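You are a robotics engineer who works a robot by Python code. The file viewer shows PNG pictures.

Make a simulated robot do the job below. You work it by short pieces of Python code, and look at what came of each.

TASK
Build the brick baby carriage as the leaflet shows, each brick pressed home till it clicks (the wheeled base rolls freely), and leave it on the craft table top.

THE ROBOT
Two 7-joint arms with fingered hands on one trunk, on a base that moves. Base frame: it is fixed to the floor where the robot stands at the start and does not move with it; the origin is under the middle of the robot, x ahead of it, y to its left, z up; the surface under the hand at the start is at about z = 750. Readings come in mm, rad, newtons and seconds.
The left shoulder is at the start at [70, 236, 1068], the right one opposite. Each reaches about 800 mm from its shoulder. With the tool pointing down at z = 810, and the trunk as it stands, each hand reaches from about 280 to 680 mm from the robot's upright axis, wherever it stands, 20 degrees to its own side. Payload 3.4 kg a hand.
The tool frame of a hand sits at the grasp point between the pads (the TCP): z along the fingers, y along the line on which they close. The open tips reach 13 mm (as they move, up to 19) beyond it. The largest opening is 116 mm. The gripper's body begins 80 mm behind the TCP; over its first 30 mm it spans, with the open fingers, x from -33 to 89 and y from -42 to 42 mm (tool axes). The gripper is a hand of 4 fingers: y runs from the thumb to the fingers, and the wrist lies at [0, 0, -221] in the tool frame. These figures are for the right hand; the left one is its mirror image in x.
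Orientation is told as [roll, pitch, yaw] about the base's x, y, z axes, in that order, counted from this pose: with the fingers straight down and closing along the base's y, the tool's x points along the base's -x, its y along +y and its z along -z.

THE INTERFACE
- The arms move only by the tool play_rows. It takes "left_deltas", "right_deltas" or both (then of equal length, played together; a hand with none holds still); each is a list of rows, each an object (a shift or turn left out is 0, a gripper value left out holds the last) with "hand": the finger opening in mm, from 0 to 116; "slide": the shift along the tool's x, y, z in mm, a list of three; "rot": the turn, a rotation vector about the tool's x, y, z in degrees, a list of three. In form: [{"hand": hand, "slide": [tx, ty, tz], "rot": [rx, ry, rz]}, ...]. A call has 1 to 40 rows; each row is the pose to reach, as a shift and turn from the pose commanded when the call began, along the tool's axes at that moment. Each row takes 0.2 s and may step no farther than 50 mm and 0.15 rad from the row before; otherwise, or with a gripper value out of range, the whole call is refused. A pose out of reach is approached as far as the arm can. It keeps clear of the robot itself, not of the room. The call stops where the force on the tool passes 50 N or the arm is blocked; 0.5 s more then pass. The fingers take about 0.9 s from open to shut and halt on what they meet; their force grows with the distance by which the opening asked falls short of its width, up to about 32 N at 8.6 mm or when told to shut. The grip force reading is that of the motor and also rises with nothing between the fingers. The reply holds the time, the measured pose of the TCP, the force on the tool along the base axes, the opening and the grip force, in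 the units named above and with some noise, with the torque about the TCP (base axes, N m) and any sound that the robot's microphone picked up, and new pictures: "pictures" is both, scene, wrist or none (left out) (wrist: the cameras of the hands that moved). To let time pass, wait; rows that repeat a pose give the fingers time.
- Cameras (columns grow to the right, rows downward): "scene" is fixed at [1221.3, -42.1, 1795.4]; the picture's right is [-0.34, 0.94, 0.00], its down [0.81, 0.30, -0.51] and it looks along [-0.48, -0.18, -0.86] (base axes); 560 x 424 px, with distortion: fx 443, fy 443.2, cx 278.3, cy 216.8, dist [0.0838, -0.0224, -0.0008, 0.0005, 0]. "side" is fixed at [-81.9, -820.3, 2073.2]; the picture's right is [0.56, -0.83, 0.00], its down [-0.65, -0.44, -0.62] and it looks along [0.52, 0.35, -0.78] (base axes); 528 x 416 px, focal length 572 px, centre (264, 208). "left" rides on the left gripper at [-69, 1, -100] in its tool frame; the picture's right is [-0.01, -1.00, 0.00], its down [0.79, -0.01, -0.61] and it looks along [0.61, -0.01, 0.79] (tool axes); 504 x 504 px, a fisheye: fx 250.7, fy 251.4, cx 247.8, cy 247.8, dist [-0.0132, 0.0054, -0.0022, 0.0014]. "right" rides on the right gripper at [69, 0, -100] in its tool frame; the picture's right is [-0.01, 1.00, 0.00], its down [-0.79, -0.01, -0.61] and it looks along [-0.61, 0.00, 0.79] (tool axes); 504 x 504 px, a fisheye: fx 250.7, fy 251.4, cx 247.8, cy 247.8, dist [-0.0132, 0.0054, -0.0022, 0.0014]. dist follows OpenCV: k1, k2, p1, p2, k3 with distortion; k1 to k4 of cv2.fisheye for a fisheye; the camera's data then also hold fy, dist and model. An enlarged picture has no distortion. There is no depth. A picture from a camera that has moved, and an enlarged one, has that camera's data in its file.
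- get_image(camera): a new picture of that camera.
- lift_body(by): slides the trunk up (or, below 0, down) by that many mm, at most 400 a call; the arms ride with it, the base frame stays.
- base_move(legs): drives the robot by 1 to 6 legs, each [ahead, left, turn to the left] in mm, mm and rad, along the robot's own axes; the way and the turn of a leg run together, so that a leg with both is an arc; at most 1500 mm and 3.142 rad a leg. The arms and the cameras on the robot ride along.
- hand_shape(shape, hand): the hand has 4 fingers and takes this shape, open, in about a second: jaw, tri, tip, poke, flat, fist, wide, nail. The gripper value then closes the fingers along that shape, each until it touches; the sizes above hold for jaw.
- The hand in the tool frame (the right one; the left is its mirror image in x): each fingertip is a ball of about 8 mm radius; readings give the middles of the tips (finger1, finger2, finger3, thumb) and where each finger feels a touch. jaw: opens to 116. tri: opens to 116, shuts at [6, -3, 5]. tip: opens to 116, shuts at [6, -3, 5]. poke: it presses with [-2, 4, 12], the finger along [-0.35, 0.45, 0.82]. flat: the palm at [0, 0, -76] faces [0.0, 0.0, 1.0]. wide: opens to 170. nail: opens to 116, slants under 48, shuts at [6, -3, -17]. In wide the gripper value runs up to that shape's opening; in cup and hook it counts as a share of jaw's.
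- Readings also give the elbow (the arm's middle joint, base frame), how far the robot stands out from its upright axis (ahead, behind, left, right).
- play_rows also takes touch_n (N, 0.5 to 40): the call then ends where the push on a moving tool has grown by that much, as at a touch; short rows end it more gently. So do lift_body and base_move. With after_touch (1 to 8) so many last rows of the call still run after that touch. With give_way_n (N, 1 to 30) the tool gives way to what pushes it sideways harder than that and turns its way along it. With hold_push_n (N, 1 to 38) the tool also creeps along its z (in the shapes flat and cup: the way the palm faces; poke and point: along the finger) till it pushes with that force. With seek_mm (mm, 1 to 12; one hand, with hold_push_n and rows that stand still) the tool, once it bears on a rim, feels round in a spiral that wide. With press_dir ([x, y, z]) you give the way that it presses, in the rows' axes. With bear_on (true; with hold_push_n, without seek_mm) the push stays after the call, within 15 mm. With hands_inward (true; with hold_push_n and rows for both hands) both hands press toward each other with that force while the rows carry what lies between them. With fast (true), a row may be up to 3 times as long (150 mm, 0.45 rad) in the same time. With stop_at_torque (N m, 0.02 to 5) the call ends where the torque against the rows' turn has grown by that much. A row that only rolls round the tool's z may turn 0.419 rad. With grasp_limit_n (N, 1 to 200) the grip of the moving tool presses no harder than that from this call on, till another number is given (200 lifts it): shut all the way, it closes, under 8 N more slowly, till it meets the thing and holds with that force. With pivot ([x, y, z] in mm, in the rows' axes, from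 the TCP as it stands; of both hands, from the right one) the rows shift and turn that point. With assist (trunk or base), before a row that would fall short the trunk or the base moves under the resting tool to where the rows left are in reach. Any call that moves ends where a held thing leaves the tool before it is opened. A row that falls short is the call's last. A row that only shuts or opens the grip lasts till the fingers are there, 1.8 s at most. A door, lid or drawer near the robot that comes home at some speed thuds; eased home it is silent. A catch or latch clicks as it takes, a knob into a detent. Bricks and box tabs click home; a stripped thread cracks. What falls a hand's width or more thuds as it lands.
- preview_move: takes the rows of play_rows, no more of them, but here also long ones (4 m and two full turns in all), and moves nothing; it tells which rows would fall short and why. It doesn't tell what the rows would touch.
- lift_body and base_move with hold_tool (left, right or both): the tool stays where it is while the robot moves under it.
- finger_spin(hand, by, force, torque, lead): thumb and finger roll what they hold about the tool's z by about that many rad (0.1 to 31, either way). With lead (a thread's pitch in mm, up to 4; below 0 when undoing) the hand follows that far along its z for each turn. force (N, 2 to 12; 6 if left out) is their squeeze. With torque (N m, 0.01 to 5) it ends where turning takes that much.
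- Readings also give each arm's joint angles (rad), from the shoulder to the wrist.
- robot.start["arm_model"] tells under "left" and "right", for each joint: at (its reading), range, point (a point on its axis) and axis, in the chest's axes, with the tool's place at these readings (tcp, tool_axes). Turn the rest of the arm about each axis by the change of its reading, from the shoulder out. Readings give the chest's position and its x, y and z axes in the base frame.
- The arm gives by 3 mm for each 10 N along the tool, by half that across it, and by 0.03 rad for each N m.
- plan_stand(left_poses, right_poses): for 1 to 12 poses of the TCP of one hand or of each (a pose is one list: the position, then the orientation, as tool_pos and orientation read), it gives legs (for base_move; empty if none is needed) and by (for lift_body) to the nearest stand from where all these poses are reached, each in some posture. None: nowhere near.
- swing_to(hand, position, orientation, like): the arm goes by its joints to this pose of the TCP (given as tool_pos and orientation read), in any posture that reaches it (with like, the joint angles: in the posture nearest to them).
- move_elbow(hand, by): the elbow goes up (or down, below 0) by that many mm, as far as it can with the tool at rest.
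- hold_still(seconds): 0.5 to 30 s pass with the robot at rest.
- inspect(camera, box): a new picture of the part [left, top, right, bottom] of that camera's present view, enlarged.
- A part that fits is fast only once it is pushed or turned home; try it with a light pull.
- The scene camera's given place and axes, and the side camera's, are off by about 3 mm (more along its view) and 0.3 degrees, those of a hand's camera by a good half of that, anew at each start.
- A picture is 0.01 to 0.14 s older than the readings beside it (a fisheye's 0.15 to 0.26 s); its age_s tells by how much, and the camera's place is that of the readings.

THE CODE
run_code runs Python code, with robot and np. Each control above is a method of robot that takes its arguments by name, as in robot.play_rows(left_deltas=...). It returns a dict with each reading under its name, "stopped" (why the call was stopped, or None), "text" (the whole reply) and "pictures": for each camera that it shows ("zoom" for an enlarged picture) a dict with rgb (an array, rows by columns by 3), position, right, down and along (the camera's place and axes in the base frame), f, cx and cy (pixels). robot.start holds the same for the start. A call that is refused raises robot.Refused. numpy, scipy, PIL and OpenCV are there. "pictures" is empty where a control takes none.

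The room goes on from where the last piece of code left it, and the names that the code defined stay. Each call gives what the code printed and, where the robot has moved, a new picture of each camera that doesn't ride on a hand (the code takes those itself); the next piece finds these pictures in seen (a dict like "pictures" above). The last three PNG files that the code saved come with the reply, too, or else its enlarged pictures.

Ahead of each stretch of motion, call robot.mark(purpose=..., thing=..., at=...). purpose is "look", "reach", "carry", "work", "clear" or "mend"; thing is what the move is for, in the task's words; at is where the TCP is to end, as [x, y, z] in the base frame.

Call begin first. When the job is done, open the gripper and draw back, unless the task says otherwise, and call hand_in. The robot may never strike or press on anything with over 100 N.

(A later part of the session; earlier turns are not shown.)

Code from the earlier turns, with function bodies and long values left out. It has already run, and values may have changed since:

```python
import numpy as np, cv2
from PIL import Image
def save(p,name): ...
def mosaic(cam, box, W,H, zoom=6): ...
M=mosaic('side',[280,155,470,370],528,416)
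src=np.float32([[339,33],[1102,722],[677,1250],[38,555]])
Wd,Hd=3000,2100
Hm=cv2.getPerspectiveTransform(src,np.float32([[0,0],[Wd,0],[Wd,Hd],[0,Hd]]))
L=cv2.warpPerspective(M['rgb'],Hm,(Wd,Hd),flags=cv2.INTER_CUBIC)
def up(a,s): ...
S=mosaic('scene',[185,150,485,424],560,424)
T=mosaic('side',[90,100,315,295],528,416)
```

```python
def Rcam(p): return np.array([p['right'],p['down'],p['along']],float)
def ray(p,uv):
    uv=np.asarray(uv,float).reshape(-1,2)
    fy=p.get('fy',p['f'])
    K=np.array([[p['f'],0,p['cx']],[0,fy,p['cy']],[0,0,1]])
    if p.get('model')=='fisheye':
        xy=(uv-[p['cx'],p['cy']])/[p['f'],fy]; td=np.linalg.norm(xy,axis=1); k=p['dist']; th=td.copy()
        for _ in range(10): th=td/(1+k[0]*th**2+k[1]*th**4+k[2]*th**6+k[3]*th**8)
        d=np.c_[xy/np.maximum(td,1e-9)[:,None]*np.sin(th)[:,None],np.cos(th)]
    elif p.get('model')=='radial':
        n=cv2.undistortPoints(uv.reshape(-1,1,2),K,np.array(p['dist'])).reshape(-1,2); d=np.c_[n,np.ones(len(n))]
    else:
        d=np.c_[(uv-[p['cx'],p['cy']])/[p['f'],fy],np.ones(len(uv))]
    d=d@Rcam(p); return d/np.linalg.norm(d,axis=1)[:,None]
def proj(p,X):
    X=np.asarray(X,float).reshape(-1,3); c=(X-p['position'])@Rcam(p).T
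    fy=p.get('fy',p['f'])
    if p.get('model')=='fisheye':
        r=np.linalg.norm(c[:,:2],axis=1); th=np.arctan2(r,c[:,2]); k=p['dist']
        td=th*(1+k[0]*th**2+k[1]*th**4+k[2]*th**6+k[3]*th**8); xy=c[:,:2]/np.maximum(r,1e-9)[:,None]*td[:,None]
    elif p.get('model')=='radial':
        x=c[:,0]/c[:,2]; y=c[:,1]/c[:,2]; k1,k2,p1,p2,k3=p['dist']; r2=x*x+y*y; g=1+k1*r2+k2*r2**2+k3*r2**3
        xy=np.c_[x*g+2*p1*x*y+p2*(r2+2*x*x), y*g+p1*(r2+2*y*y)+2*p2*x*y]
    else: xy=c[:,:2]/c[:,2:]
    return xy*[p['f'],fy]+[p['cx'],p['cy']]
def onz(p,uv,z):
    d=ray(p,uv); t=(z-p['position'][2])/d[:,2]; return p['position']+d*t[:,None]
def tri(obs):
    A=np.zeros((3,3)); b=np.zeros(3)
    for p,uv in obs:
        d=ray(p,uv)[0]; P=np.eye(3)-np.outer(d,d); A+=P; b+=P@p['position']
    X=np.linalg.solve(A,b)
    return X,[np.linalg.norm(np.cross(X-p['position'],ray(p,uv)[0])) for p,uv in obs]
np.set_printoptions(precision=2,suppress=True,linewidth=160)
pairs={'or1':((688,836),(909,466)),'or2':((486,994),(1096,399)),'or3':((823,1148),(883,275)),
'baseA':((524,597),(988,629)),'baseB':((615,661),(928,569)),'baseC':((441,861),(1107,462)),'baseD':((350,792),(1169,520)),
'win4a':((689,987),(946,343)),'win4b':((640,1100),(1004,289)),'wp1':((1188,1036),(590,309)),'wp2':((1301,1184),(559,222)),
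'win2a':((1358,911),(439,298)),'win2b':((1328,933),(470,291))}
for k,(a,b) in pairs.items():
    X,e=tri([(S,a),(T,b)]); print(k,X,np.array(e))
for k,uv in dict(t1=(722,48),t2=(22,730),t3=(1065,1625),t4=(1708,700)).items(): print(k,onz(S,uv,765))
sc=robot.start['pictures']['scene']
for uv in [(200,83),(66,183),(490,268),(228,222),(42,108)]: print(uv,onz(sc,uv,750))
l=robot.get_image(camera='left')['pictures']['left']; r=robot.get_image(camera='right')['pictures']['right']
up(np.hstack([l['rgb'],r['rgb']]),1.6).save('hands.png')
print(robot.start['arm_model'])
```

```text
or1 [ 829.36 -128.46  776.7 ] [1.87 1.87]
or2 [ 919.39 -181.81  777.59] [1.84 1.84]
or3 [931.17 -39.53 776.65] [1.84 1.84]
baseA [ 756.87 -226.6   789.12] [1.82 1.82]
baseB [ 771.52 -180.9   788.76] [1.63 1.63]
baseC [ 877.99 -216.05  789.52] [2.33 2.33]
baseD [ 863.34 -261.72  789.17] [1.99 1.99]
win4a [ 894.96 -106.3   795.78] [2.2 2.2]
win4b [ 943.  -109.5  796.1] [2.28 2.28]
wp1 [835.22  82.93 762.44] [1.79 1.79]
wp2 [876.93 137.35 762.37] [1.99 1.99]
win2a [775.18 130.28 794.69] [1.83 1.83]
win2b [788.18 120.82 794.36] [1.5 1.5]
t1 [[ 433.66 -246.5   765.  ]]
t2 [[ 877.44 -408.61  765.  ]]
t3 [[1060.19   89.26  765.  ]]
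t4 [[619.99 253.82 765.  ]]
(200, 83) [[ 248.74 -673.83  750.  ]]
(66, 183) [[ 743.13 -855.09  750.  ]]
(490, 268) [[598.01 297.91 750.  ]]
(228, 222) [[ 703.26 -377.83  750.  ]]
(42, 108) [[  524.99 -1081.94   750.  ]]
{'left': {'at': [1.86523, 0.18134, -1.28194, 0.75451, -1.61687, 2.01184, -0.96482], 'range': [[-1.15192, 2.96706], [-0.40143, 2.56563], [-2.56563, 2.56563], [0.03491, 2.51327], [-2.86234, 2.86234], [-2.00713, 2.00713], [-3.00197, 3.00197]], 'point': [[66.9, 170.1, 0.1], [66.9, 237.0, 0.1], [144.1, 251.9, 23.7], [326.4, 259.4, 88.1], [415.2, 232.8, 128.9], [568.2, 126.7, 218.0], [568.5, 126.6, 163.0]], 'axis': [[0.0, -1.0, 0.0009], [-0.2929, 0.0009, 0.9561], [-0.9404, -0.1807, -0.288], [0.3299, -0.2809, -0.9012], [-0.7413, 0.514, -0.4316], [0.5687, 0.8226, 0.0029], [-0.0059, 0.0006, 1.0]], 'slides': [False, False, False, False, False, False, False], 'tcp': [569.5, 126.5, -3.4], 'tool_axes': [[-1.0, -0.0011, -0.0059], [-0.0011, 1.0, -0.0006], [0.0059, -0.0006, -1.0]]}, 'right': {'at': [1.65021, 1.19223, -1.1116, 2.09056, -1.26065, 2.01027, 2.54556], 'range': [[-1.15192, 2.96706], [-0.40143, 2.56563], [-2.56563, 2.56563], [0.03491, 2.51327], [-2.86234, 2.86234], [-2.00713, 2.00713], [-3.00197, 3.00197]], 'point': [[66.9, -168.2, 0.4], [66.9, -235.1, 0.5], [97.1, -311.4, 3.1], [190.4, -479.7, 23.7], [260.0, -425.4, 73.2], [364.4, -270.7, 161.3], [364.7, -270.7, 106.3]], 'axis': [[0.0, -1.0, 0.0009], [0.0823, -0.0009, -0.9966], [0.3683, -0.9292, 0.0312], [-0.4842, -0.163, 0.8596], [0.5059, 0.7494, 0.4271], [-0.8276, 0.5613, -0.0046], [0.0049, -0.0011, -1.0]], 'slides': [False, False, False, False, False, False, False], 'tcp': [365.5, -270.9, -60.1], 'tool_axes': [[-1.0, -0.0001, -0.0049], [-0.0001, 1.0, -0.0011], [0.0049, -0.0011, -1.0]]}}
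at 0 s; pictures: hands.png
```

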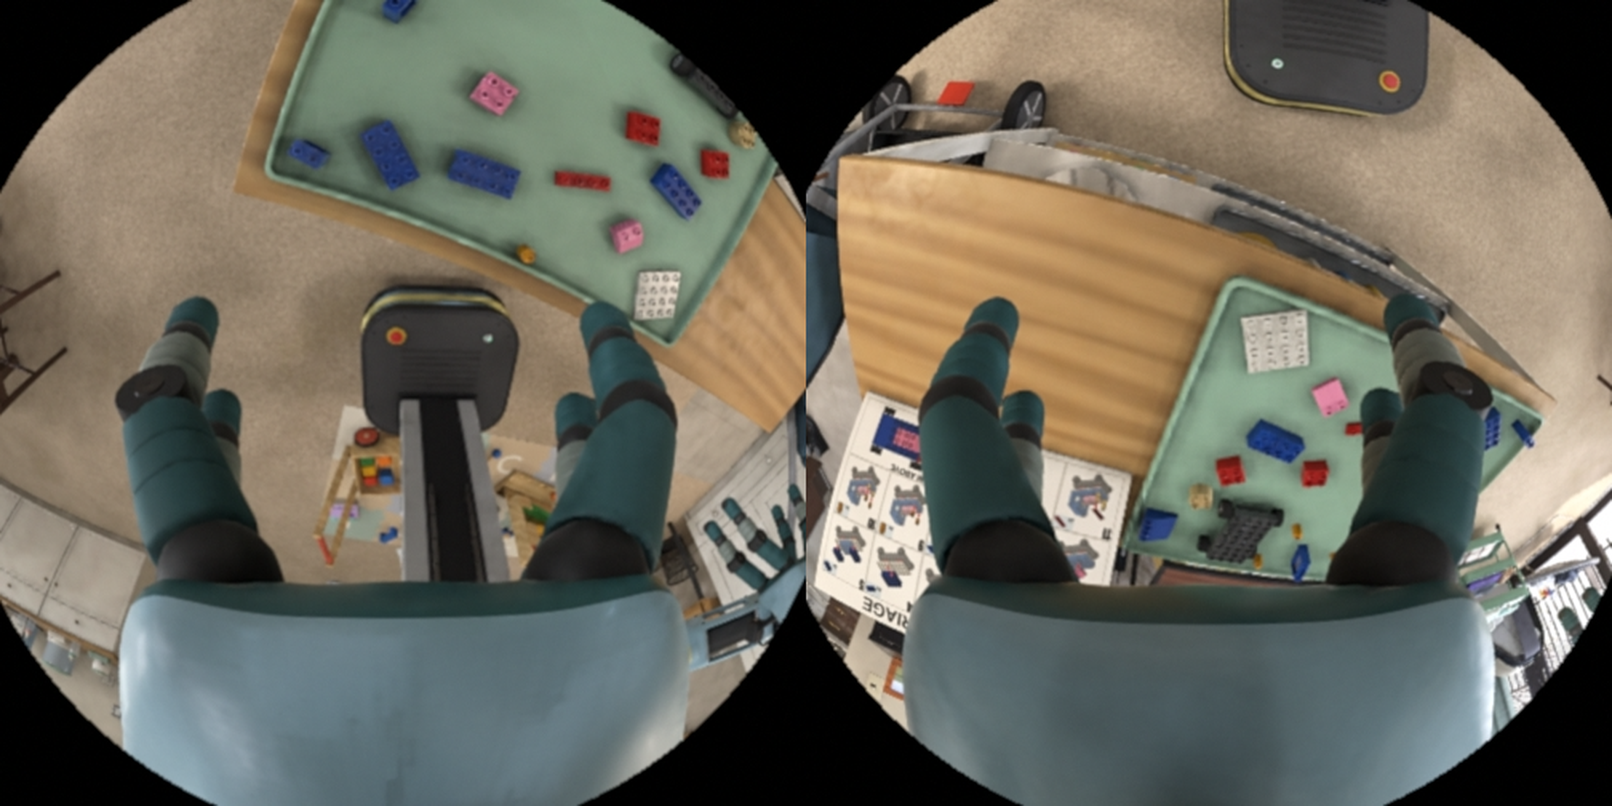

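```python
ZF=753.0; BH=19.2; PH=6.4; SH=3.4
# name: (height of the top face, [(local xy),(pixel)]...)
clicks={
'wpN':(PH,[((-24,-24),(726,135)),((-24,24),(826,150)),((24,24),(813,232)),((24,-24),(711,216))]),
'wpF':(PH,[((-24,-24),(1188,1036)),((-24,24),(1310,1063)),((24,24),(1301,1184)),((24,-24),(1175,1156))]),
'pslope':(BH,[((8,-8),(856,338)),((8,8),(890,332))]),
'blueA':(BH,[((-24,8),(682,359)),((-24,-8),(656,379)),((24,8),(755,431)),((24,-8),(728,450))]),
'blueB':(BH,[((-24,8),(1180,482)),((-24,-8),(1163,509)),((24,8),(1280,537)),((24,-8),(1263,564))]),
'blueC':(BH,[((-24,-8),(1388,569)),((-24,8),(1424,564)),((24,8),(1458,665)),((24,-8),(1421,669))]),
'blueD':(BH,[((-24,-8),(891,1329)),((-24,8),(930,1310)),((24,8),(994,1437)),((24,-8),(954,1455))]),
'red1':(BH,[((-8,-8),(540,443)),((-8,8),(577,446)),((8,8),(572,478)),((8,-8),(536,475))]),
'red2':(BH,[((-8,-8),(779,537)),((-8,8),(815,547)),((8,8),(805,578)),((8,-8),(769,569))]),
'tan':(BH,[((-8,-8),(420,509)),((-8,8),(456,519)),((8,8),(444,551)),((8,-8),(408,541))]),
'pink':(BH,[((-8,-8),(1165,657)),((-8,8),(1193,684)),((8,8),(1166,707)),((8,-8),(1139,680))]),
'rplate':(PH,[((-24,0),(918,461)),((24,0),(1024,487))]),
'win2B':(2*BH,[((-8,0),(1597,647)),((8,0),(1627,675))]),
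'win2A':(2*BH,[((-8,0),(1358,911)),((8,0),(1328,933))]),
'win4':(2*BH,[((-24,0),(689,987)),((24,0),(640,1100))]),
'roof':(BH,[((-16,24),(230,573)),((-16,-24),(154,652))]),
'base':(32.0,[((-56,-24),(524,597)),((-56,24),(615,661)),((56,24),(441,861)),((56,-24),(350,792))]),
'or1':(BH,[((0,0),(688,836))]),'or2':(BH,[((0,0),(486,994))]),'or3':(BH,[((0,0),(823,1148))]),'or4':(BH,[((0,0),(1145,338))]),
}
def fit2d(P,Q):
    P=np.array(P,float);Q=np.array(Q,float)
    if len(P)==1: return Q[0],0.0,0.0,1.0
    pc,qc=P.mean(0),Q.mean(0); z=((Q-qc)@[1,1j]*np.conj((P-pc)@[1,1j])).sum(); th=np.angle(z); s=abs(z)/((P-pc)**2).sum()
    R=np.array([[np.cos(th),-np.sin(th)],[np.sin(th),np.cos(th)]]); t=qc-R@pc
    return t,th,np.abs(P@R.T+t-Q).max(),s
TH=np.radians(-20.2); nA=np.array([np.cos(TH),np.sin(TH)]); nB=np.array([-np.sin(TH),np.cos(TH)])
def ab(p): return np.array([np.dot(p[:2],nA),np.dot(p[:2],nB)])
def xy(a,b): return a*nA+b*nB
parts0={}
for k,(h,l) in clicks.items():
    Q=onz(S,[u for _,u in l],ZF+h+SH)[:,:2]
    t,th,e,s=fit2d([p for p,_ in l],Q); parts0[k]=(t,th)
    print(f"{k:8s} xy {t} yaw {np.degrees(th):7.1f} err {e:.2f} scale {s:.3f}  ab {ab(t)} yawT {np.degrees(th-TH):7.1f}")
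for cam in ['left','right']:
    for i in range(5):
        r=robot.get_image(camera=cam); p=r['pictures'][cam]; print(cam,p['position'],p['along']*100,p['right']*100)
print(r.keys(), r['text'])
```

```text
wpN      xy [ 500.9 -200.6] yaw     9.7 err 0.33 scale 1.004  ab [539.36 -15.3 ] yawT    29.9
wpF      xy [857.31 108.3 ] yaw     7.4 err 0.29 scale 1.005  ab [767.19 397.67] yawT    27.6
pslope   xy [ 566.9  -132.88] yaw    31.7 err 0.04 scale 0.994  ab [577.91  71.04] yawT    51.9
blueA    xy [ 634.45 -188.44] yaw    60.3 err 0.39 scale 1.006  ab [660.5   42.23] yawT    80.5
blueB    xy [613.89  40.88] yaw    76.1 err 0.22 scale 1.005  ab [562.02 250.35] yawT    96.3
blueC    xy [628.57 131.43] yaw    27.8 err 0.21 scale 0.997  ab [544.53 340.39] yawT    48.0
blueD    xy [998.43  25.06] yaw    44.4 err 0.44 scale 1.010  ab [928.37 368.27] yawT    64.6
red1     xy [ 684.1  -240.77] yaw    14.0 err 0.32 scale 1.012  ab [725.16  10.25] yawT    34.2
red2     xy [ 694.23 -128.87] yaw     2.7 err 0.24 scale 1.000  ab [696.03 118.77] yawT    22.9
tan      xy [ 735.04 -279.42] yaw     2.9 err 0.29 scale 1.026  ab [786.31  -8.42] yawT    23.1
pink     xy [696.1   36.05] yaw   -30.0 err 0.23 scale 1.007  ab [640.84 274.19] yawT    -9.8
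rplate   xy [620.44 -68.01] yaw    94.1 err 0.05 scale 0.998  ab [605.76 150.41] yawT   114.3
win2B    xy [633.21 205.55] yaw    57.9 err 0.03 scale 1.005  ab [523.28 411.56] yawT    78.1
win2A    xy [782.76 124.02] yaw   -35.5 err 0.05 scale 0.993  ab [691.79 386.68] yawT   -15.3
win4     xy [ 919.82 -109.89] yaw    -3.9 err 0.07 scale 1.003  ab [901.19 214.48] yawT    16.3
roof     xy [ 812.01 -345.52] yaw    71.6 err 0.14 scale 0.994  ab [881.37 -43.88] yawT    91.8
base     xy [ 818.16 -223.11] yaw   -18.4 err 0.35 scale 1.003  ab [844.88  73.12] yawT     1.8
or1      xy [ 829.94 -130.14] yaw     0.0 err 0.00 scale 1.000  ab [823.83 164.44] yawT    20.2
or2      xy [ 919.76 -183.66] yaw     0.0 err 0.00 scale 1.000  ab [926.6  145.23] yawT    20.2
or3      xy [931.85 -41.12] yaw     0.0 err 0.00 scale 1.000  ab [888.73 283.18] yawT    20.2
or4      xy [532.91 -12.76] yaw     0.0 err 0.00 scale 1.000  ab [504.54 172.03] yawT    20.2
left [ 644.   124.8 1161.4] [-60.75  -0.61 -79.43] [  1.   -99.99   0.01]
left [ 644.   124.8 1161.4] [-60.75  -0.61 -79.43] [  1.   -99.99   0.01]
left [ 644.   124.8 1161.4] [-60.75  -0.61 -79.43] [  1.   -99.99   0.01]
left [ 644.   124.8 1161.4] [-60.75  -0.61 -79.43] [  1.   -99.99   0.01]
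left [ 644.   124.8 1161.4] [-60.75  -0.61 -79.43] [  1.   -99.99   0.01]
right [ 302.9 -271.  1105.6] [ 60.63  -0.43 -79.53] [  0.86 100.     0.11]
right [ 302.9 -271.  1105.6] [ 60.63  -0.43 -79.53] [  0.86 100.     0.11]
right [ 302.9 -271.  1105.6] [ 60.63  -0.43 -79.53] [  0.86 100.     0.11]
right [ 302.9 -271.  1105.6] [ 60.63  -0.43 -79.53] [  0.86 100.     0.11]
right [ 302.9 -271.  1105.6] [ 60.63  -0.43 -79.53] [  0.86 100.     0.11]
dict_keys(['stopped', 'text', 'taken', 'pictures']) taken
at 0 s; pictures: none, as the robot has not moved
```

```python
a=robot.inspect(camera='right',box=[200,0,440,200])['pictures']['zoom']
b=robot.inspect(camera='left',box=[130,90,430,330])['pictures']['zoom']
c=robot.inspect(camera='side',box=[0,170,300,416])['pictures']['zoom']
d=robot.inspect(camera='scene',box=[300,100,560,300])['pictures']['zoom']
up(np.hstack([a['rgb'],b['rgb']]),1.6).save('h1.png')
up(c['rgb'],1.8).save('h2.png'); up(d['rgb'],1.8).save('h3.png')
print({k:v for k,v in a.items() if k!='rgb'})
```

```text
{'position': array([ 302.9, -271. , 1105.6]), 'right': array([0.01, 1.  , 0.  ]), 'down': array([ 0.8 , -0.01,  0.61]), 'along': array([ 0.61, -0.  , -0.8 ]), 'f': 205.8, 'cx': 62.4, 'cy': 441.2, 'age_s': 0.233}
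at 0 s; pictures: h1.png, h2.png, h3.png
```

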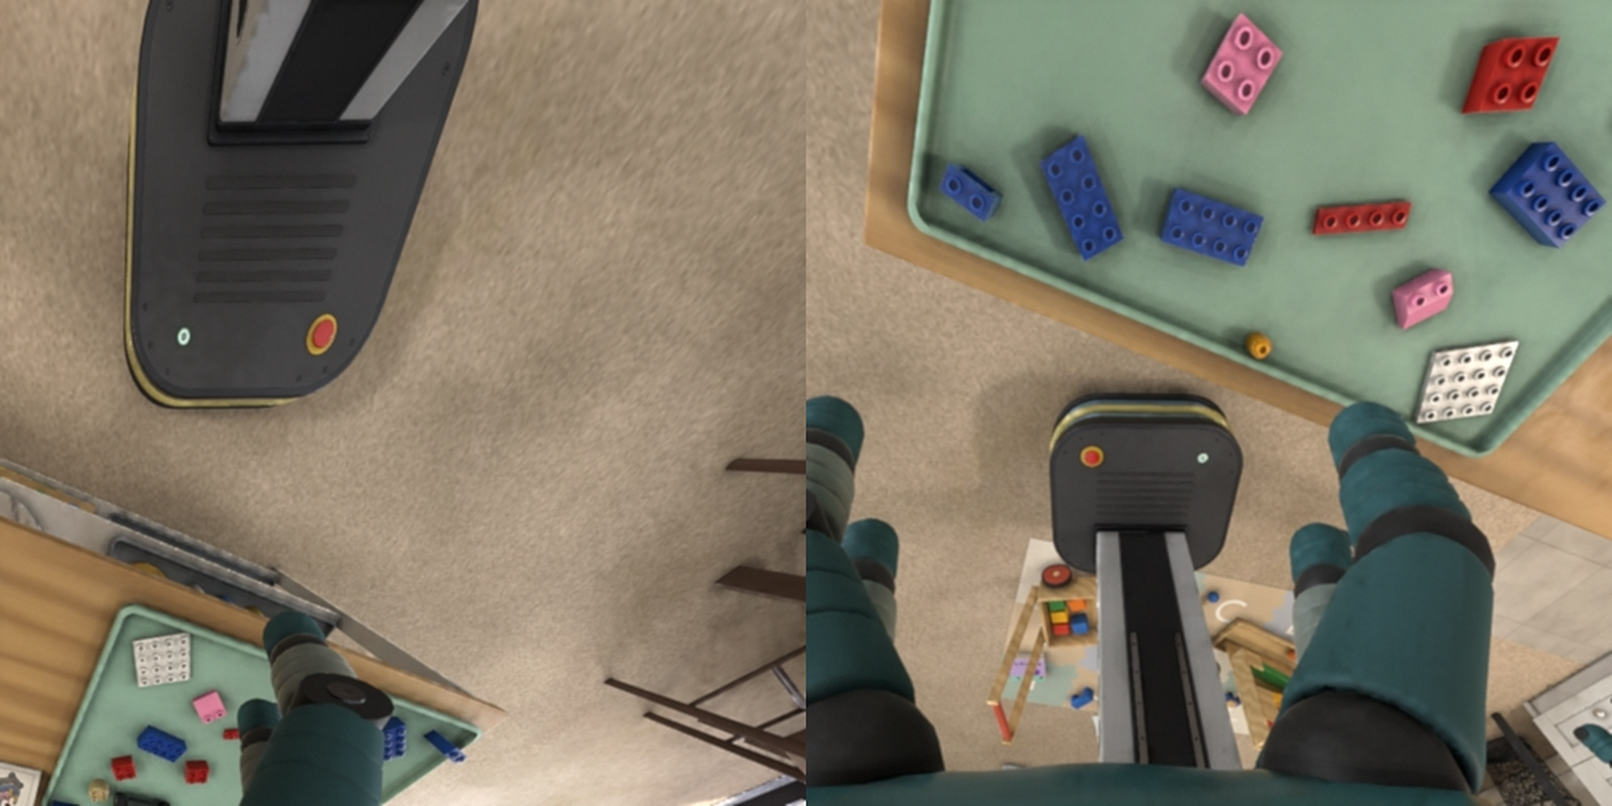

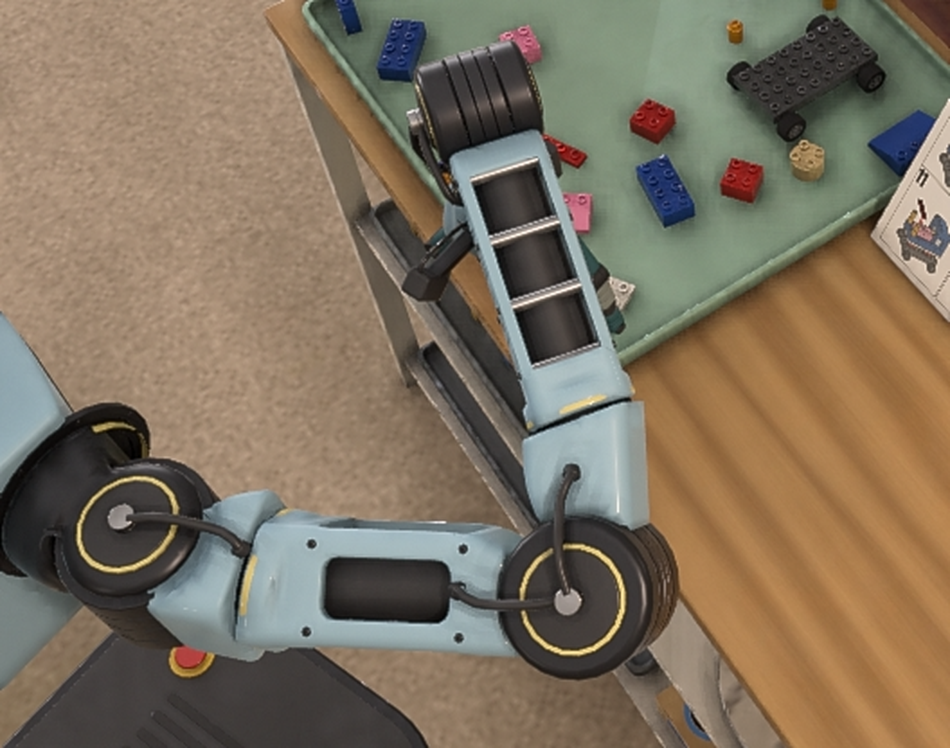

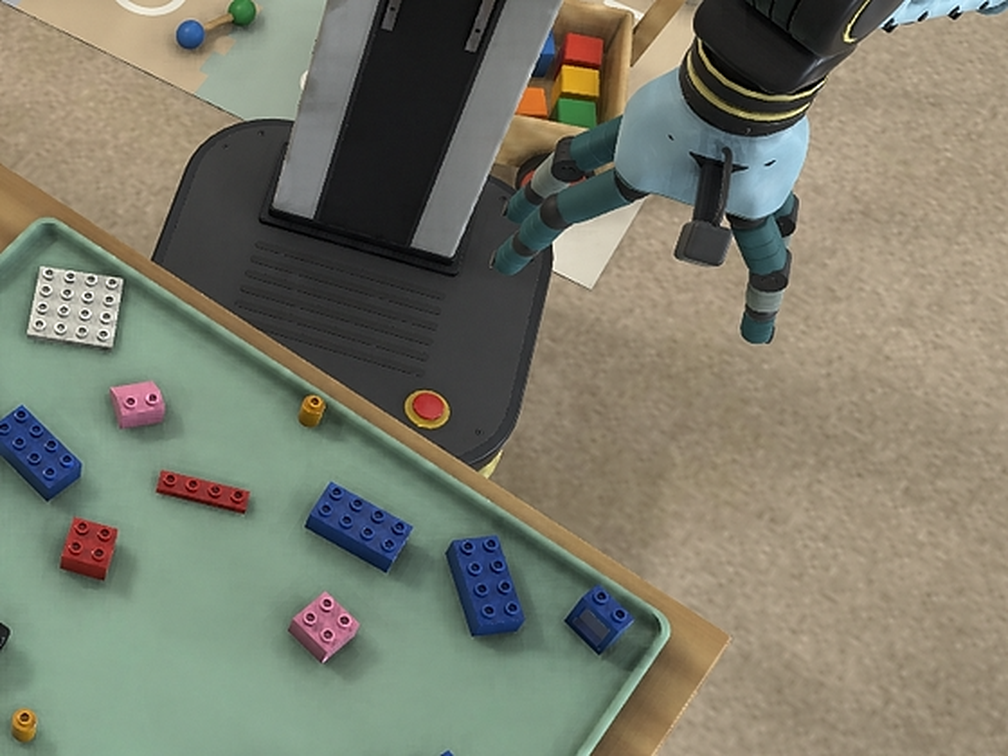

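```python
X,e=tri([(a,np.array([322,334])/1.6),(b,np.array([1092-806,456])/1.6),(d,np.array([428,406])/1.8)]); print('button',X,e)
zb=X[2]-15
print('top outline',onz(a,np.array([(134,200),(132,320),(140,365),(175,393),(240,396),(305,394),(350,372),(380,312),(420,185)])/1.6,zb))
print('left cam outline',onz(b,(np.array([(1050,470),(1060,432),(1090,418),(1200,417),(1232,435),(1243,470),(1228,540),(1058,540)])-[806,0])/1.6,zb))
print('bumper',onz(b,(np.array([(1050,445),(1075,412),(1145,406),(1215,410)])-[806,0])/1.6,zb-90))
# table edge
P=onz(a,np.array([(0,517),(250,610),(503,710)])/1.6,750); print([ab(p) for p in P])
P=onz(b,(np.array([(866,244),(1300,404),(880,20)])-[806,0])/1.6,750); print([ab(p) for p in P])
P=onz(a,np.array([(0,460),(275,568)])/1.6,0); print('floor-ish',[ab(p) for p in P])
P=onz(c,np.array([(410,386),(660,745)])/1.8,0); print('floor-ish',[ab(p) for p in P])
P=onz(a,np.array([(727,464),(717,580),(606,682),(645,715)])/1.6,0); print('chair',P,[ab(p) for p in P])
from scipy.spatial.transform import Rotation as Rot
AM=robot.start['arm_model']
def fk(h,q):
    m=AM[h]; R=np.eye(3); t=np.zeros(3); pts=[];axs=[]
    for i in range(7):
        p=np.array(m['point'][i]); ax=np.array(m['axis'][i]); ax=ax/np.linalg.norm(ax)
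        pts.append(R@p+t); axs.append(R@ax)
        dq=q[i]-m['at'][i]; K=np.array([[0,-ax[2],ax[1]],[ax[2],0,-ax[0]],[-ax[1],ax[0],0]])
        Ri=np.eye(3)+np.sin(dq)*K+(1-np.cos(dq))*K@K
        t=R@(p-Ri@p)+t; R=R@Ri
    return R@np.array(m['tcp'])+t, R@np.array(m['tool_axes']).T, np.array(pts), np.array(axs)
for h in ['left','right']:
    p,R,pts,axs=fk(h,np.zeros(7)); print(h,p,R,pts,axs,sep='\n')
```

```text
button [139.45 120.05 248.02] [np.float64(3.125410947504611), np.float64(2.442889166179689), np.float64(0.9647366042976242)]
top outline [[  -7.67 -214.93  233.02]
 [ 114.66 -211.8   233.02]
 [ 170.46 -194.08  233.02]
 [ 209.08 -123.95  233.02]
 [ 214.4     2.77  233.02]
 [ 212.63  127.93  233.02]
 [ 183.05  201.43  233.02]
 [ 109.01  220.21  233.02]
 [ -17.26  216.63  233.02]]
left cam outline [[  96.28  212.6   233.02]
 [ 190.24  187.16  233.02]
 [ 222.94  123.22  233.02]
 [ 227.48 -107.34  233.02]
 [ 186.89 -182.3   233.02]
 [ 100.62 -223.69  233.02]
 [-102.76 -227.51  233.02]
 [-107.01  201.19  233.02]]
bumper [[ 112.09  218.14  143.02]
 [ 196.44  157.44  143.02]
 [ 212.44   -1.28  143.02]
 [ 204.45 -161.47  143.02]]
[array([ 453.44, -222.4 ]), array([450.53,  54.05]), array([453.3, 465.8])]
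[array([457.54, 480.97]), array([467.18, 100.03]), array([581.21, 482.88])]
floor-ish [array([ 478.31, -397.66]), array([459.48, 476.58])]
floor-ish [array([463.4 , 464.96]), array([ 474.99, -138.08])]
chair [[ 337.22 1430.13    0.  ]
 [ 646.23 1748.92    0.  ]
 [1044.35 1752.92    0.  ]
 [1217.35 2079.1     0.  ]] [array([-177.34, 1458.61]), array([   2.58, 1864.49]), array([ 374.83, 2005.72]), array([ 424.57, 2371.57])]
left
[  69.21  236.47 -798.33]
[[ 0.  1.  0.]
 [ 1. -0. -0.]
 [-0.  0. -1.]]
[[  66.9   170.1     0.1 ]
 [  66.96  237.      0.02]
 [  67.16  237.    -82.07]
 [  96.44  236.84 -273.33]
 [  67.96  236.76 -370.52]
 [  68.56  236.59 -576.93]
 [  68.71  236.62 -631.93]]
[[ 0. -1.  0.]
 [ 1.  0.  0.]
 [-0.  0.  1.]
 [-0. -1.  0.]
 [-0.  0.  1.]
 [-0. -1.  0.]
 [-0.  0.  1.]]
right
[  69.31 -235.91 -797.86]
[[ 0.  1.  0.]
 [ 1. -0. -0.]
 [-0.  0. -1.]]
[[  66.9  -168.2     0.4 ]
 [  66.94 -235.1     0.46]
 [  67.22 -235.21  -81.64]
 [  96.51 -235.37 -272.94]
 [  68.08 -235.47 -370.08]
 [  68.74 -235.71 -576.46]
 [  68.83 -235.77 -631.46]]
[[ 0. -1.  0.]
 [-1. -0. -0.]
 [ 0. -0. -1.]
 [ 0. -1.  0.]
 [ 0. -0. -1.]
 [-0. -1.  0.]
 [ 0. -0. -1.]]
at 0 s; pictures: none, as the robot has not moved
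```

```python
side0=robot.start['pictures']['side']
# leaflet corners
for n,uvM,uvs in [('TL',(339,33),None),('BL',(38,555),None),('BR',(677,1250),None)]:
    P=onz(M,uvM,750)[0]; print(n,ab(P))
z1=robot.inspect(camera='scene',box=[20,0,260,280])['pictures']['zoom']
up(z1['rgb'],2).save('h1.png')
X,e=tri([(M,(1102,722)),(sc,(42,108))]); print('TR',ab(X),X[2],e)
print('toybox',onz(sc,[(430,140),(465,100),(365,85),(335,100)],0))
R0=np.diag([-1.,1,-1])
def Rz(t): return np.array([[np.cos(t),-np.sin(t),0],[np.sin(t),np.cos(t),0],[0,0,1]])
def ik(h,p,R,q0,iters=60):
    lo,hi=np.array(AM[h]['range']).T; q=np.array(q0,float)
    for i in range(iters):
        pp,RR,pts,axs=fk(h,q)
        e=np.r_[(p-pp)/300,Rot.from_matrix(R@RR.T).as_rotvec()]
        if np.linalg.norm(e)<1e-3: break
        J=np.vstack([np.cross(axs,pp-pts).T/300,axs.T])
        for _ in range(3):
            dq=J.T@np.linalg.solve(J@J.T+1e-3*np.eye(6),e)
            bad=((q<=lo+0.021)&(dq<0))|((q>=hi-0.021)&(dq>0))
            if not bad.any(): break
            J[:,bad]=0
        dq*=min(1,0.4/np.abs(dq).max()); q=np.clip(q+dq,lo+0.02,hi-0.02)
    return q,np.linalg.norm(e[:3])*300,np.linalg.norm(e[3:])
def to_chest(P,R,st):
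    x,y,hd,zc=st; Rb=Rz(hd); return Rb.T@(np.array(P)-[x,y,zc]),Rb.T@R
qL=np.array(robot.start['left_joint angles']); qR=np.array(robot.start['right_joint angles'])
def best(h,P,R,st,seeds):
    p,Rr=to_chest(P,R,st); res=[ik(h,p,Rr,s) for s in seeds]; return min(res,key=lambda r:r[1]+300*r[2])
seedsL=[qL,[1.2,0.9,-1.2,1.5,-1.2,1.6,0],[1.0,1.2,-1.4,2.2,-1.2,1.2,0]]
st=(*xy(168,95),TH+np.radians(-45),1070)
for zc in [1070,1170,1270]:
    print('chest z',zc)
    for k,(t,th) in list(parts0.items())+[('site',(xy(600,-190),0))]:
        z=765 if k!='site' else 830
        q,e,er=best('left',[*t,z],Rz(st[2]+0.6)@R0,(*st[:3],zc),seedsL)
        print(f'  {k:7s} {e:5.1f} {er:.2f}',q)
```

```text
TL [1118.15   70.53]
BL [ 788.28 -101.04]
BR [ 791.66 -523.59]
TR [ 939.76 -523.87] 1015.1063723556733 [np.float64(1.8446280984534527), np.float64(1.8446280984535495)]
toybox [[-479.12  170.45   -0.  ]
 [-819.85  293.22    0.  ]
 [-754.31 -245.9     0.  ]
 [-587.63 -371.65    0.  ]]
chest z 1070
  wpN       0.0 0.00 [ 1.15  1.06 -1.44  2.29 -1.88  1.53  0.26]
  wpF       0.0 0.00 [ 1.35  2.07 -1.72  1.65 -1.49  1.22 -1.41]
  pslope    0.0 0.00 [ 1.07  1.46 -1.41  2.43 -1.86  1.4   0.02]
  blueA     0.0 0.00 [ 1.17  1.35 -1.42  2.1  -1.77  1.41 -0.21]
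  blueB    26.5 0.06 [ 1.16  2.25 -1.74  2.49 -1.75  1.1  -0.71]
  blueC    12.8 0.03 [ 0.49  2.55 -1.64  2.49 -1.47  0.46 -1.14]
  blueD     0.0 0.00 [ 1.13  1.31 -1.29  0.52 -1.5   1.4  -1.78]
  red1      0.0 0.00 [ 1.19  1.18 -1.38  1.78 -1.74  1.45 -0.37]
  red2      0.0 0.00 [ 1.12  1.6  -1.41  2.1  -1.71  1.32 -0.45]
  tan       0.0 0.00 [ 1.22  1.04 -1.35  1.46 -1.74  1.47 -0.56]
  pink      0.0 0.00 [ 1.18  2.22 -1.66  2.35 -1.69  1.12 -0.83]
  rplate    0.0 0.00 [ 1.06  1.82 -1.47  2.47 -1.8   1.24 -0.28]
  win2B     4.4 0.00 [ 0.06  2.55 -1.75  2.42  0.3   0.13 -2.98]
  win2A     0.0 0.00 [ 1.08  2.28 -1.66  1.99 -1.45  1.02 -1.31]
  win4      0.0 0.00 [ 1.11  1.33 -1.25  1.08 -1.6   1.41 -1.24]
  roof      0.0 0.00 [ 1.34  0.61 -1.34  0.6  -1.76  1.47 -0.99]
  base      0.0 0.00 [ 1.22  1.17 -1.35  1.33 -1.68  1.44 -0.83]
  or1       0.0 0.00 [ 1.16  1.48 -1.39  1.56 -1.6   1.35 -0.89]
  or2       0.0 0.00 [ 1.27  1.06 -1.35  0.79 -1.65  1.44 -1.25]
  or3       0.1 0.00 [ 1.05  1.5  -1.29  1.14 -1.5   1.34 -1.34]
  or4      59.1 0.14 [ 1.21  1.76 -1.74  2.49 -1.83  1.26 -0.21]
  site      0.0 0.00 [ 1.42  0.5  -1.44  1.51 -1.7   1.63  0.03]
chest z 1170
  wpN       0.0 0.00 [ 0.97  0.98 -1.57  2.12 -2.12  1.34  0.23]
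  wpF       0.0 0.00 [ 0.97  1.84 -1.79  1.49 -1.28  0.8  -1.46]
  pslope    0.0 0.00 [ 0.94  1.33 -1.6   2.24 -2.11  1.18  0.05]
  blueA     0.0 0.00 [ 0.94  1.23 -1.45  1.94 -1.95  1.21 -0.21]
  blueB     0.0 0.00 [ 0.77  1.96 -1.79  2.42 -2.24  0.75 -0.24]
  blueC     0.0 0.00 [ 0.98  2.26 -2.12  2.36 -2.16  0.62 -0.68]
  blueD    24.2 0.04 [ 0.72  1.16 -0.82  0.45 -1.67  1.29 -1.81]
  red1      0.0 0.00 [ 1.03  1.08 -1.44  1.62 -1.85  1.24 -0.4 ]
  red2      0.0 0.00 [ 0.87  1.45 -1.43  1.93 -1.87  1.09 -0.42]
  tan       0.0 0.00 [ 1.06  0.93 -1.39  1.29 -1.8   1.27 -0.61]
  pink      0.0 0.00 [ 0.85  1.94 -1.72  2.17 -1.88  0.75 -0.63]
  rplate    0.0 0.00 [ 0.77  1.62 -1.51  2.27 -2.07  1.01 -0.16]
  win2B     0.0 0.00 [ 0.77  2.31 -2.15  2.24 -2.02  0.33 -0.9 ]
  win2A     0.0 0.00 [ 1.16  2.06 -1.97  1.83 -1.56  0.78 -1.25]
  win4      0.0 0.00 [ 1.04  1.17 -1.45  0.85 -1.47  1.16 -1.33]
  roof     16.0 0.01 [ 1.22  0.35 -1.4   0.12 -1.66  1.26 -1.22]
  base      0.1 0.00 [ 1.02  1.05 -1.34  1.14 -1.71  1.23 -0.88]
  or1       0.0 0.00 [ 1.    1.35 -1.47  1.39 -1.61  1.1  -0.92]
  or2       0.1 0.00 [ 1.1   0.8  -1.28  0.36 -1.63  1.25 -1.45]
  or3       0.0 0.00 [ 0.88  1.33 -1.35  0.92 -1.42  1.12 -1.43]
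  or4      12.9 0.02 [ 0.78  1.62 -1.77  2.49 -2.41  1.01  0.15]
  site      0.0 0.00 [ 1.27  0.47 -1.53  1.42 -1.82  1.45 -0.01]
chest z 1270
  wpN       0.0 0.00 [ 0.82  0.84 -1.64  1.83 -2.27  1.14  0.19]
  wpF       0.0 0.00 [ 0.67  1.52 -1.79  1.18 -0.96  0.56 -1.65]
  pslope    0.0 0.00 [ 0.72  1.14 -1.59  1.94 -2.28  1.01  0.05]
  blueA     0.0 0.00 [ 0.87  1.05 -1.61  1.66 -2.03  0.98 -0.22]
  blueB     0.0 0.00 [ 0.52  1.6  -1.75  2.1  -2.5   0.61  0.05]
  blueC     0.0 0.00 [ 0.67  1.74 -2.09  2.05 -2.71  0.37  0.11]
  blueD    63.4 0.04 [ 0.65  1.12 -1.33  0.45 -1.13  1.01 -1.82]
  red1      0.0 0.00 [ 0.91  0.9  -1.54  1.33 -1.88  1.01 -0.46]
  red2      0.0 0.00 [ 0.82  1.24 -1.6   1.65 -1.94  0.87 -0.42]
  tan       0.0 0.00 [ 0.94  0.73 -1.45  0.93 -1.78  1.05 -0.74]
  pink      0.0 0.00 [ 0.77  1.62 -1.88  1.88 -2.05  0.54 -0.44]
  rplate    0.0 0.00 [ 0.63  1.37 -1.59  1.98 -2.24  0.84 -0.09]
  win2B     0.0 0.00 [ 1.02  1.9  -2.52  1.95 -2.73  0.22 -0.07]
  win2A     0.0 0.00 [ 0.64  1.67 -1.85  1.55 -1.29  0.38 -1.3 ]
  win4     14.0 0.01 [ 0.8   0.92 -1.27  0.5  -1.48  1.02 -1.49]
  roof     62.3 0.02 [ 1.04  0.3  -1.43  0.05 -1.57  1.09 -1.25]
  base      0.0 0.00 [ 0.93  0.79 -1.44  0.72 -1.62  1.02 -1.06]
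  or1       0.0 0.00 [ 0.85  1.11 -1.52  1.06 -1.56  0.9  -1.03]
  or2      44.1 0.02 [ 0.92  0.83 -1.44  0.49 -1.44  1.04 -1.37]
  or3       4.1 0.00 [ 0.77  0.91 -1.3   0.27 -1.31  1.02 -1.75]
  or4       0.0 0.00 [ 0.62  1.36 -1.82  2.21 -2.64  0.88  0.32]
  site      0.0 0.00 [ 1.1   0.37 -1.56  1.2  -1.93  1.27 -0.09]
at 0 s; pictures: h1.png
```

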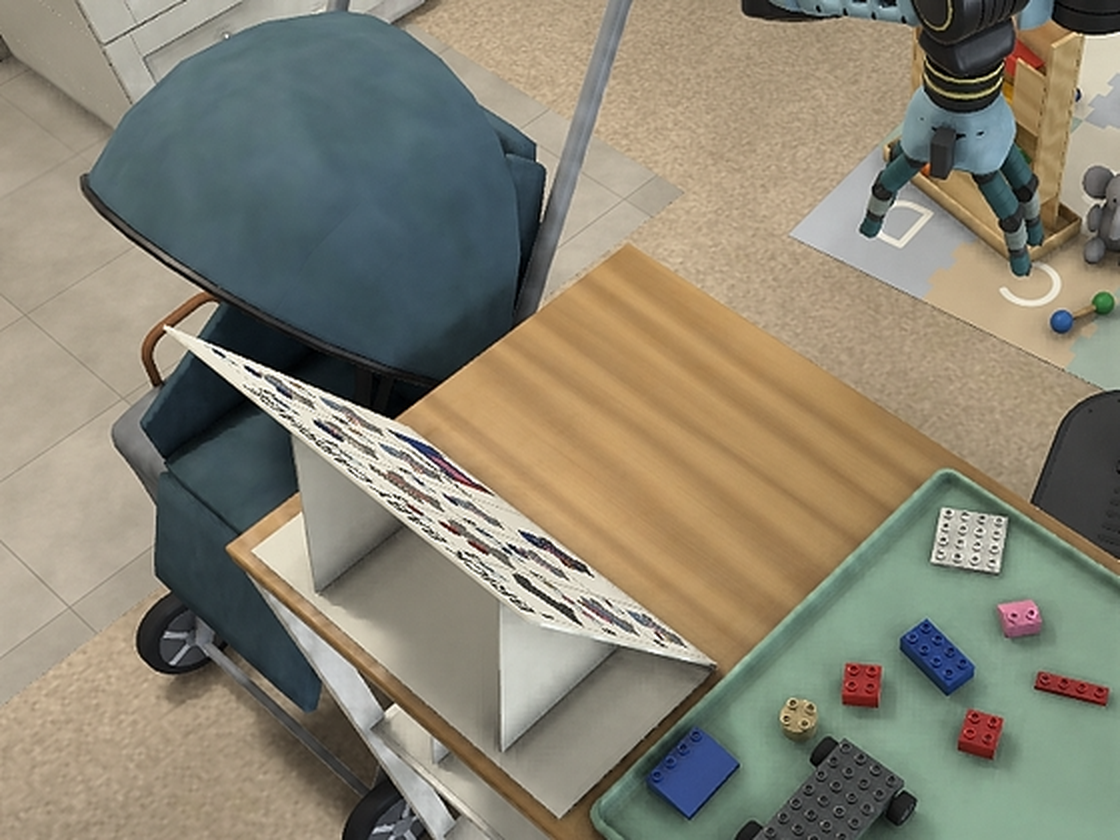

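```python
for bb in [-580,-620,-680]:
    for uv in [(196,0),(172,100)]:
        dd=ray(sc,uv)[0]; o=sc['position']; t=(bb-ab(o)[1])/ab(dd)[1]; P=o+t*dd; print(bb,uv,ab(P),round(P[2]))
goal=xy(163,122); th=TH+np.radians(-50)
V=np.array([[np.sin(th),-(1-np.cos(th))],[1-np.cos(th),np.sin(th)]])/th
leg=np.linalg.solve(V,goal-np.array([0,0])); print(goal,th,leg)
endL=np.r_[goal,0]+Rz(th)@np.array([576,125,1063])
robot.mark(purpose='reach',thing='wheeled base',at=[float(v) for v in endL])
r=robot.base_move(legs=[[float(leg[0]),float(leg[1]),float(th)]])
print(r['text']); print(ab(np.array(r['robot x, y, heading'][:2])), np.degrees(r['robot x, y, heading'][2]-TH))
```

```text
-580 (196, 0) [ 395.82 -580.  ] 988
-580 (172, 100) [ 566.07 -580.  ] 728
-620 (196, 0) [ 364.03 -620.  ] 954
-620 (172, 100) [ 541.35 -620.  ] 683
-680 (196, 0) [ 316.33 -680.  ] 904
-680 (172, 100) [ 504.27 -680.  ] 617
[195.1   58.21] -1.2252211349000193 [134.4  170.26]
clock: 3.4
left_tool_pos: [511.0, -437.9, 1062.1]
left_orientation: [0.001, 0.001, -1.215]
left_force: [-0.5, 0.9, -0.2]
left_wrist_torque: [-0.02, -0.02, 0.02]
left_gripper_width: 115.6
left_grasp_force: 0.0
left_shape: jaw
left_fingertips: [[-19.7, 66.0, 5.3], [19.0, 66.2, 5.0], [19.3, -65.6, 4.8], [-18.8, -65.8, 4.7]]
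left_joint angles: [1.866, 0.18, -1.283, 0.754, -1.616, 2.014, -0.965]
left_elbow: [551.1, -163.9, 1155.6]
right_tool_pos: [67.9, -386.0, 1004.8]
right_orientation: [0.0, 0.003, -1.218]
right_force: [-0.4, -0.3, -0.1]
right_wrist_torque: [0.0, 0.0, -0.02]
right_gripper_width: 115.9
right_grasp_force: 0.1
right_shape: jaw
right_fingertips: [[18.8, 65.8, 4.7], [-19.2, 67.0, 4.7], [-19.3, -65.8, 4.8], [19.6, -65.5, 5.3]]
right_joint angles: [1.649, 1.194, -1.112, 2.091, -1.258, 2.011, 2.546]
right_elbow: [-190.1, -289.6, 1090.4]
trunk travel left (down, up): [-575.0, 365.0]
robot x, y, heading: [195.9, 57.1, -1.217]
stands out: [671.0, 263.0, 330.0, 553.0]
chest position: [195.5, 55.1, 1068.3]
chest axes: [[0.3476, -0.9376, -0.0028], [0.9376, 0.3476, 0.0008], [0.0002, -0.0029, 1.0]]
[164.13 121.23] -49.52896366742119
at 3 s; pictures: scene, side
```

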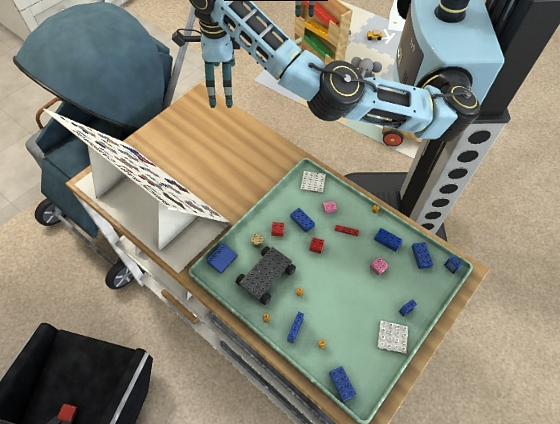

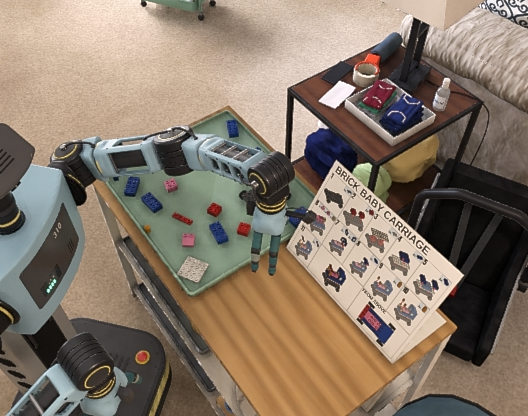

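```python
import json,time
def Rrpy(o): return Rot.from_euler('xyz',o).as_matrix()@R0
last=r
PAIRS=[]   # (tool pos, tool R, cam pos, cam R)
def log_pair(rr):
    p=robot.get_image(camera='left')['pictures']['left']
    PAIRS.append((np.array(rr['left_tool_pos']),Rrpy(rr['left_orientation']),p['position'].copy(),Rcam(p).T))
    return p
p0=robot.start['pictures']['left']
PAIRS.append((np.array(robot.start['left_tool_pos']),Rrpy(robot.start['left_orientation']),p0['position'].copy(),Rcam(p0).T))
p=log_pair(r)
for P,R,C,RC in PAIRS: print(R.T@(C-P), (R.T@RC*100).T.ravel())
def mount():
    t=np.mean([R.T@(C-P) for P,R,C,RC in PAIRS],0); Rm=Rot.from_matrix([R.T@RC for P,R,C,RC in PAIRS]).mean().as_matrix(); return t,Rm
MT,MR=np.array([-69,0.6,-100.]),mount()[1]
def hand_of(p):
    RC=Rot.from_matrix(Rcam(p).T).as_matrix(); R=RC@MR.T; return p['position']-R@MT,R
print(hand_of(p))
def Rdown(yaw): return Rz(yaw)@R0
def rows_for(P0,Rc,w0,way,vmax=42.,amax=0.135,blend=30.,ease=True,zroll=0.36):
    """way: list of (P,R,opening); corners rounded; returns rows relative to (P0,Rc)"""
    Ps=[np.array(P0,float)]+[np.array(w[0],float) for w in way]; Rs=[Rc]+[w[1] for w in way]; Ws=[w0]
    for w in way: Ws.append(Ws[-1] if w[2] is None else w[2])
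    # dense samples
    D=[];
    for i in range(len(way)):
        rv=Rot.from_matrix(Rs[i].T@Rs[i+1]).as_rotvec()
        L=np.linalg.norm(Ps[i+1]-Ps[i]); n=max(2,int(L/1.0),int(np.linalg.norm(rv)/0.003))
        for s in np.arange(1,n+1)/n: D.append((Ps[i]+(Ps[i+1]-Ps[i])*s,i,s,rv))
    P=np.array([Ps[0]]+[d[0] for d in D]); W=np.array([w0]+[Ws[d[1]]+(Ws[d[1]+1]-Ws[d[1]])*d[2] for d in D])
    RR=Rot.concatenate([Rot.from_matrix(Rs[0])]+[Rot.from_matrix(Rs[d[1]])*Rot.from_rotvec(d[3]*d[2]) for d in D])
    if blend and len(way)>1:
        Q=P.copy(); n=len(P)
        for j in range(n):
            k=int(min(blend,j,n-1-j)); Q[j]=P[j-k:j+k+1].mean(0)
        P=Q
    dr=(RR[:-1].inv()*RR[1:]).as_rotvec()
    pure=np.abs(dr[:,:2]).sum()<1e-4
    ds=np.maximum(np.linalg.norm(np.diff(P,axis=0),axis=1)/vmax,np.linalg.norm(dr,axis=1)/(zroll if pure and ZROLL else amax))
    s=np.r_[0,np.cumsum(ds)]; T=s[-1]
    if ease and T>1.2:
        n=int(np.ceil(T+0.9)); w=np.ones(n); w[0]=0.6; w[-1]=0.5; ts=np.cumsum(w)/w.sum()*T
    else:
        n=max(1,int(np.ceil(T))); ts=np.arange(1,n+1)/n*T
    rows=[]
    for t in ts:
        j=min(np.searchsorted(s,t-1e-9),len(s)-1)
        if t==ts[-1]: j=len(s)-1
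        row=dict(slide=[round(float(v),2) for v in Rc.T@(P[j]-Ps[0])],rot=[round(float(v),3) for v in np.degrees((Rot.from_matrix(Rc).inv()*RR[j]).as_rotvec())])
        if any(w[2] is not None for w in way): row['hand']=round(float(W[j]),1)
        rows.append(row)
    return rows
ZROLL=False
# commanded pose, tracked
CMD={'left':[hand_of(p)[0],Rdown(r['left_orientation'][2]),116.]}
tb,yb=parts0['base']
way=[([*tb,900],Rdown(yb),92.)]
rows=rows_for(*CMD['left'],way); print(len(rows))
print(robot.preview_move(left_deltas=rows)['text'])
```

```text
[-67.5   -0.2  -98.57] [ -1.   -99.99  -0.21  79.48  -0.66 -60.68  60.67  -0.77  79.49]
[ -69.69   -0.12 -100.77] [  -0.93 -100.     -0.03   79.61   -0.73  -60.52   60.51   -0.59   79.61]
(array([ 510.7 , -438.86, 1062.8 ]), array([[-0.35,  0.94,  0.  ],
       [ 0.94,  0.35,  0.  ],
       [-0.  ,  0.  , -1.  ]]))
11
every row is in reach
left fingertips at the last pose, as now bent (base frame): [[858.0, -164.0, 895.0], [822.0, -153.0, 895.0], [781.0, -278.0, 895.0], [817.0, -290.0, 895.0]]
at 3 s; pictures: scene, side
```

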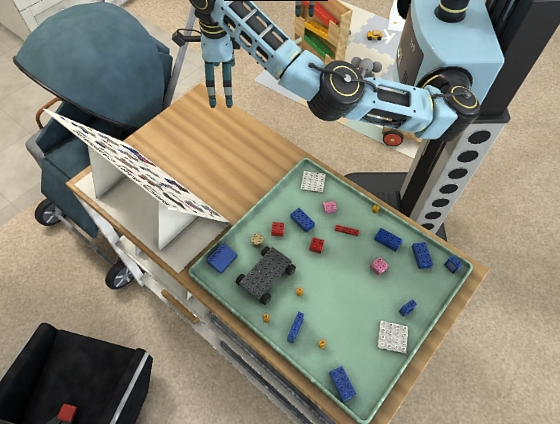

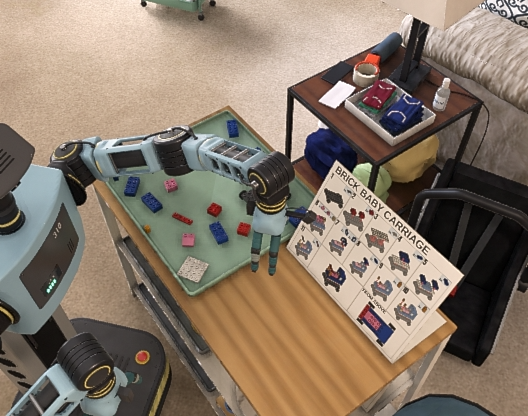

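```python
def brief(rr,h='left'):
    ks=['stopped','clock',h+'_tool_pos',h+'_orientation',h+'_force',h+'_wrist_torque',h+'_gripper_width',h+'_grasp_force',h+'_fingertips']
    print(' | '.join(f"{k.replace(h+'_','')}={rr.get(k)}" for k in ks))
    std=('clock','left_tool_pos','left_orientation','left_force','left_wrist_torque','left_gripper_width','left_grasp_force','left_shape','left_fingertips','left_joint angles','left_elbow','trunk travel','robot x','stands out','chest ')
    std=std+tuple(s.replace('left_','right_') for s in std)
    ex=[l for l in rr['text'].split('\n') if not l.startswith(std)]
    if ex: print('   >>',' / '.join(ex))
TIPS=[]
def go(way,h='left',extra=None,quiet=False,opts=None,**kw):
    global last
    rows=rows_for(*CMD[h],way,**(opts or {}))
    if extra: rows=rows+[dict(rows[-1],**e) for e in extra]
    rr=robot.play_rows(**{h+'_deltas':rows},**kw); last=rr
    w=[x[2] for x in way if x[2] is not None]+[e['hand'] for e in (extra or []) if 'hand' in e]
    CMD[h]=[np.array(way[-1][0],float),way[-1][1],w[-1] if w else CMD[h][2]]
    if not quiet: brief(rr,h)
    if h=='left':
        p=log_pair(rr); P,R=hand_of(p); TIPS.append((rr['left_shape'],rr['left_gripper_width'],np.array(rr['left_fingertips'])))
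        if not quiet: print('   rows',len(rows),'cam-hand',P,'off cmd',P-CMD[h][0],'rot(deg)',np.degrees(Rot.from_matrix(R@CMD[h][1].T).as_rotvec()),'q',rr['left_joint angles'],'chest z',rr['chest position'][2])
    return rr
def mark(purpose,thing,at): robot.mark(purpose=purpose,thing=thing,at=[round(float(v),1) for v in at])
mark('reach','wheeled base',[*tb,772])
rr=go([([*(tb+[-15,-12]),895],Rdown(yb),94.),([*tb,835],Rdown(yb),94.)])
def zoom_at(X,half,cam='left',p=None):
    p=p or robot.get_image(camera=cam)['pictures'][cam]; uv=proj(p,X).mean(0); H,W=p['rgb'].shape[:2]
    hw=half; hh=half*H/W
    u=np.clip(uv[0],hw,W-hw); v=np.clip(uv[1],hh,H-hh)
    return robot.inspect(camera=cam,box=[int(round(u-hw)),int(round(v-hh)),int(round(u+hw)),int(round(v+hh))])['pictures']['zoom']
p=robot.get_image(camera='left')['pictures']['left']
z=zoom_at([*tb,785],125)
up(np.hstack([p['rgb'],z['rgb']]),1.8).save('h1.png'); print({k:v for k,v in z.items() if k!='rgb'})
```

```text
stopped=None | clock=7.0 | tool_pos=[820.2, -219.7, 836.2] | orientation=[0.003, 0.0, -0.32] | force=[0.0, -0.2, 0.4] | wrist_torque=[0.01, 0.02, -0.01] | gripper_width=94.5 | grasp_force=0.1 | fingertips=[[-19.0, 55.0, 5.3], [19.5, 54.5, 5.5], [19.2, -55.1, 5.5], [-18.5, -54.6, 5.2]]
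   >> left joints allow a turn about the tool's z of: [2.443, -3.491]
   rows 12 cam-hand [ 820.83 -220.13  836.92] off cmd [2.66 2.98 1.92] rot(deg) [ 0.2  -0.05 -0.03] q [1.663, 1.297, -1.726, 1.4, -1.538, 1.511, -0.574] chest z 1070.4
{'position': array([ 886.4, -241.7,  936.9]), 'right': array([-0.31, -0.95, -0.  ]), 'down': array([-0.76,  0.24,  0.61]), 'along': array([-0.58,  0.19, -0.8 ]), 'f': 366.4, 'cx': 238.5, 'cy': 374.3, 'age_s': 0.241}
at 7 s; pictures: scene, side, h1.png
```

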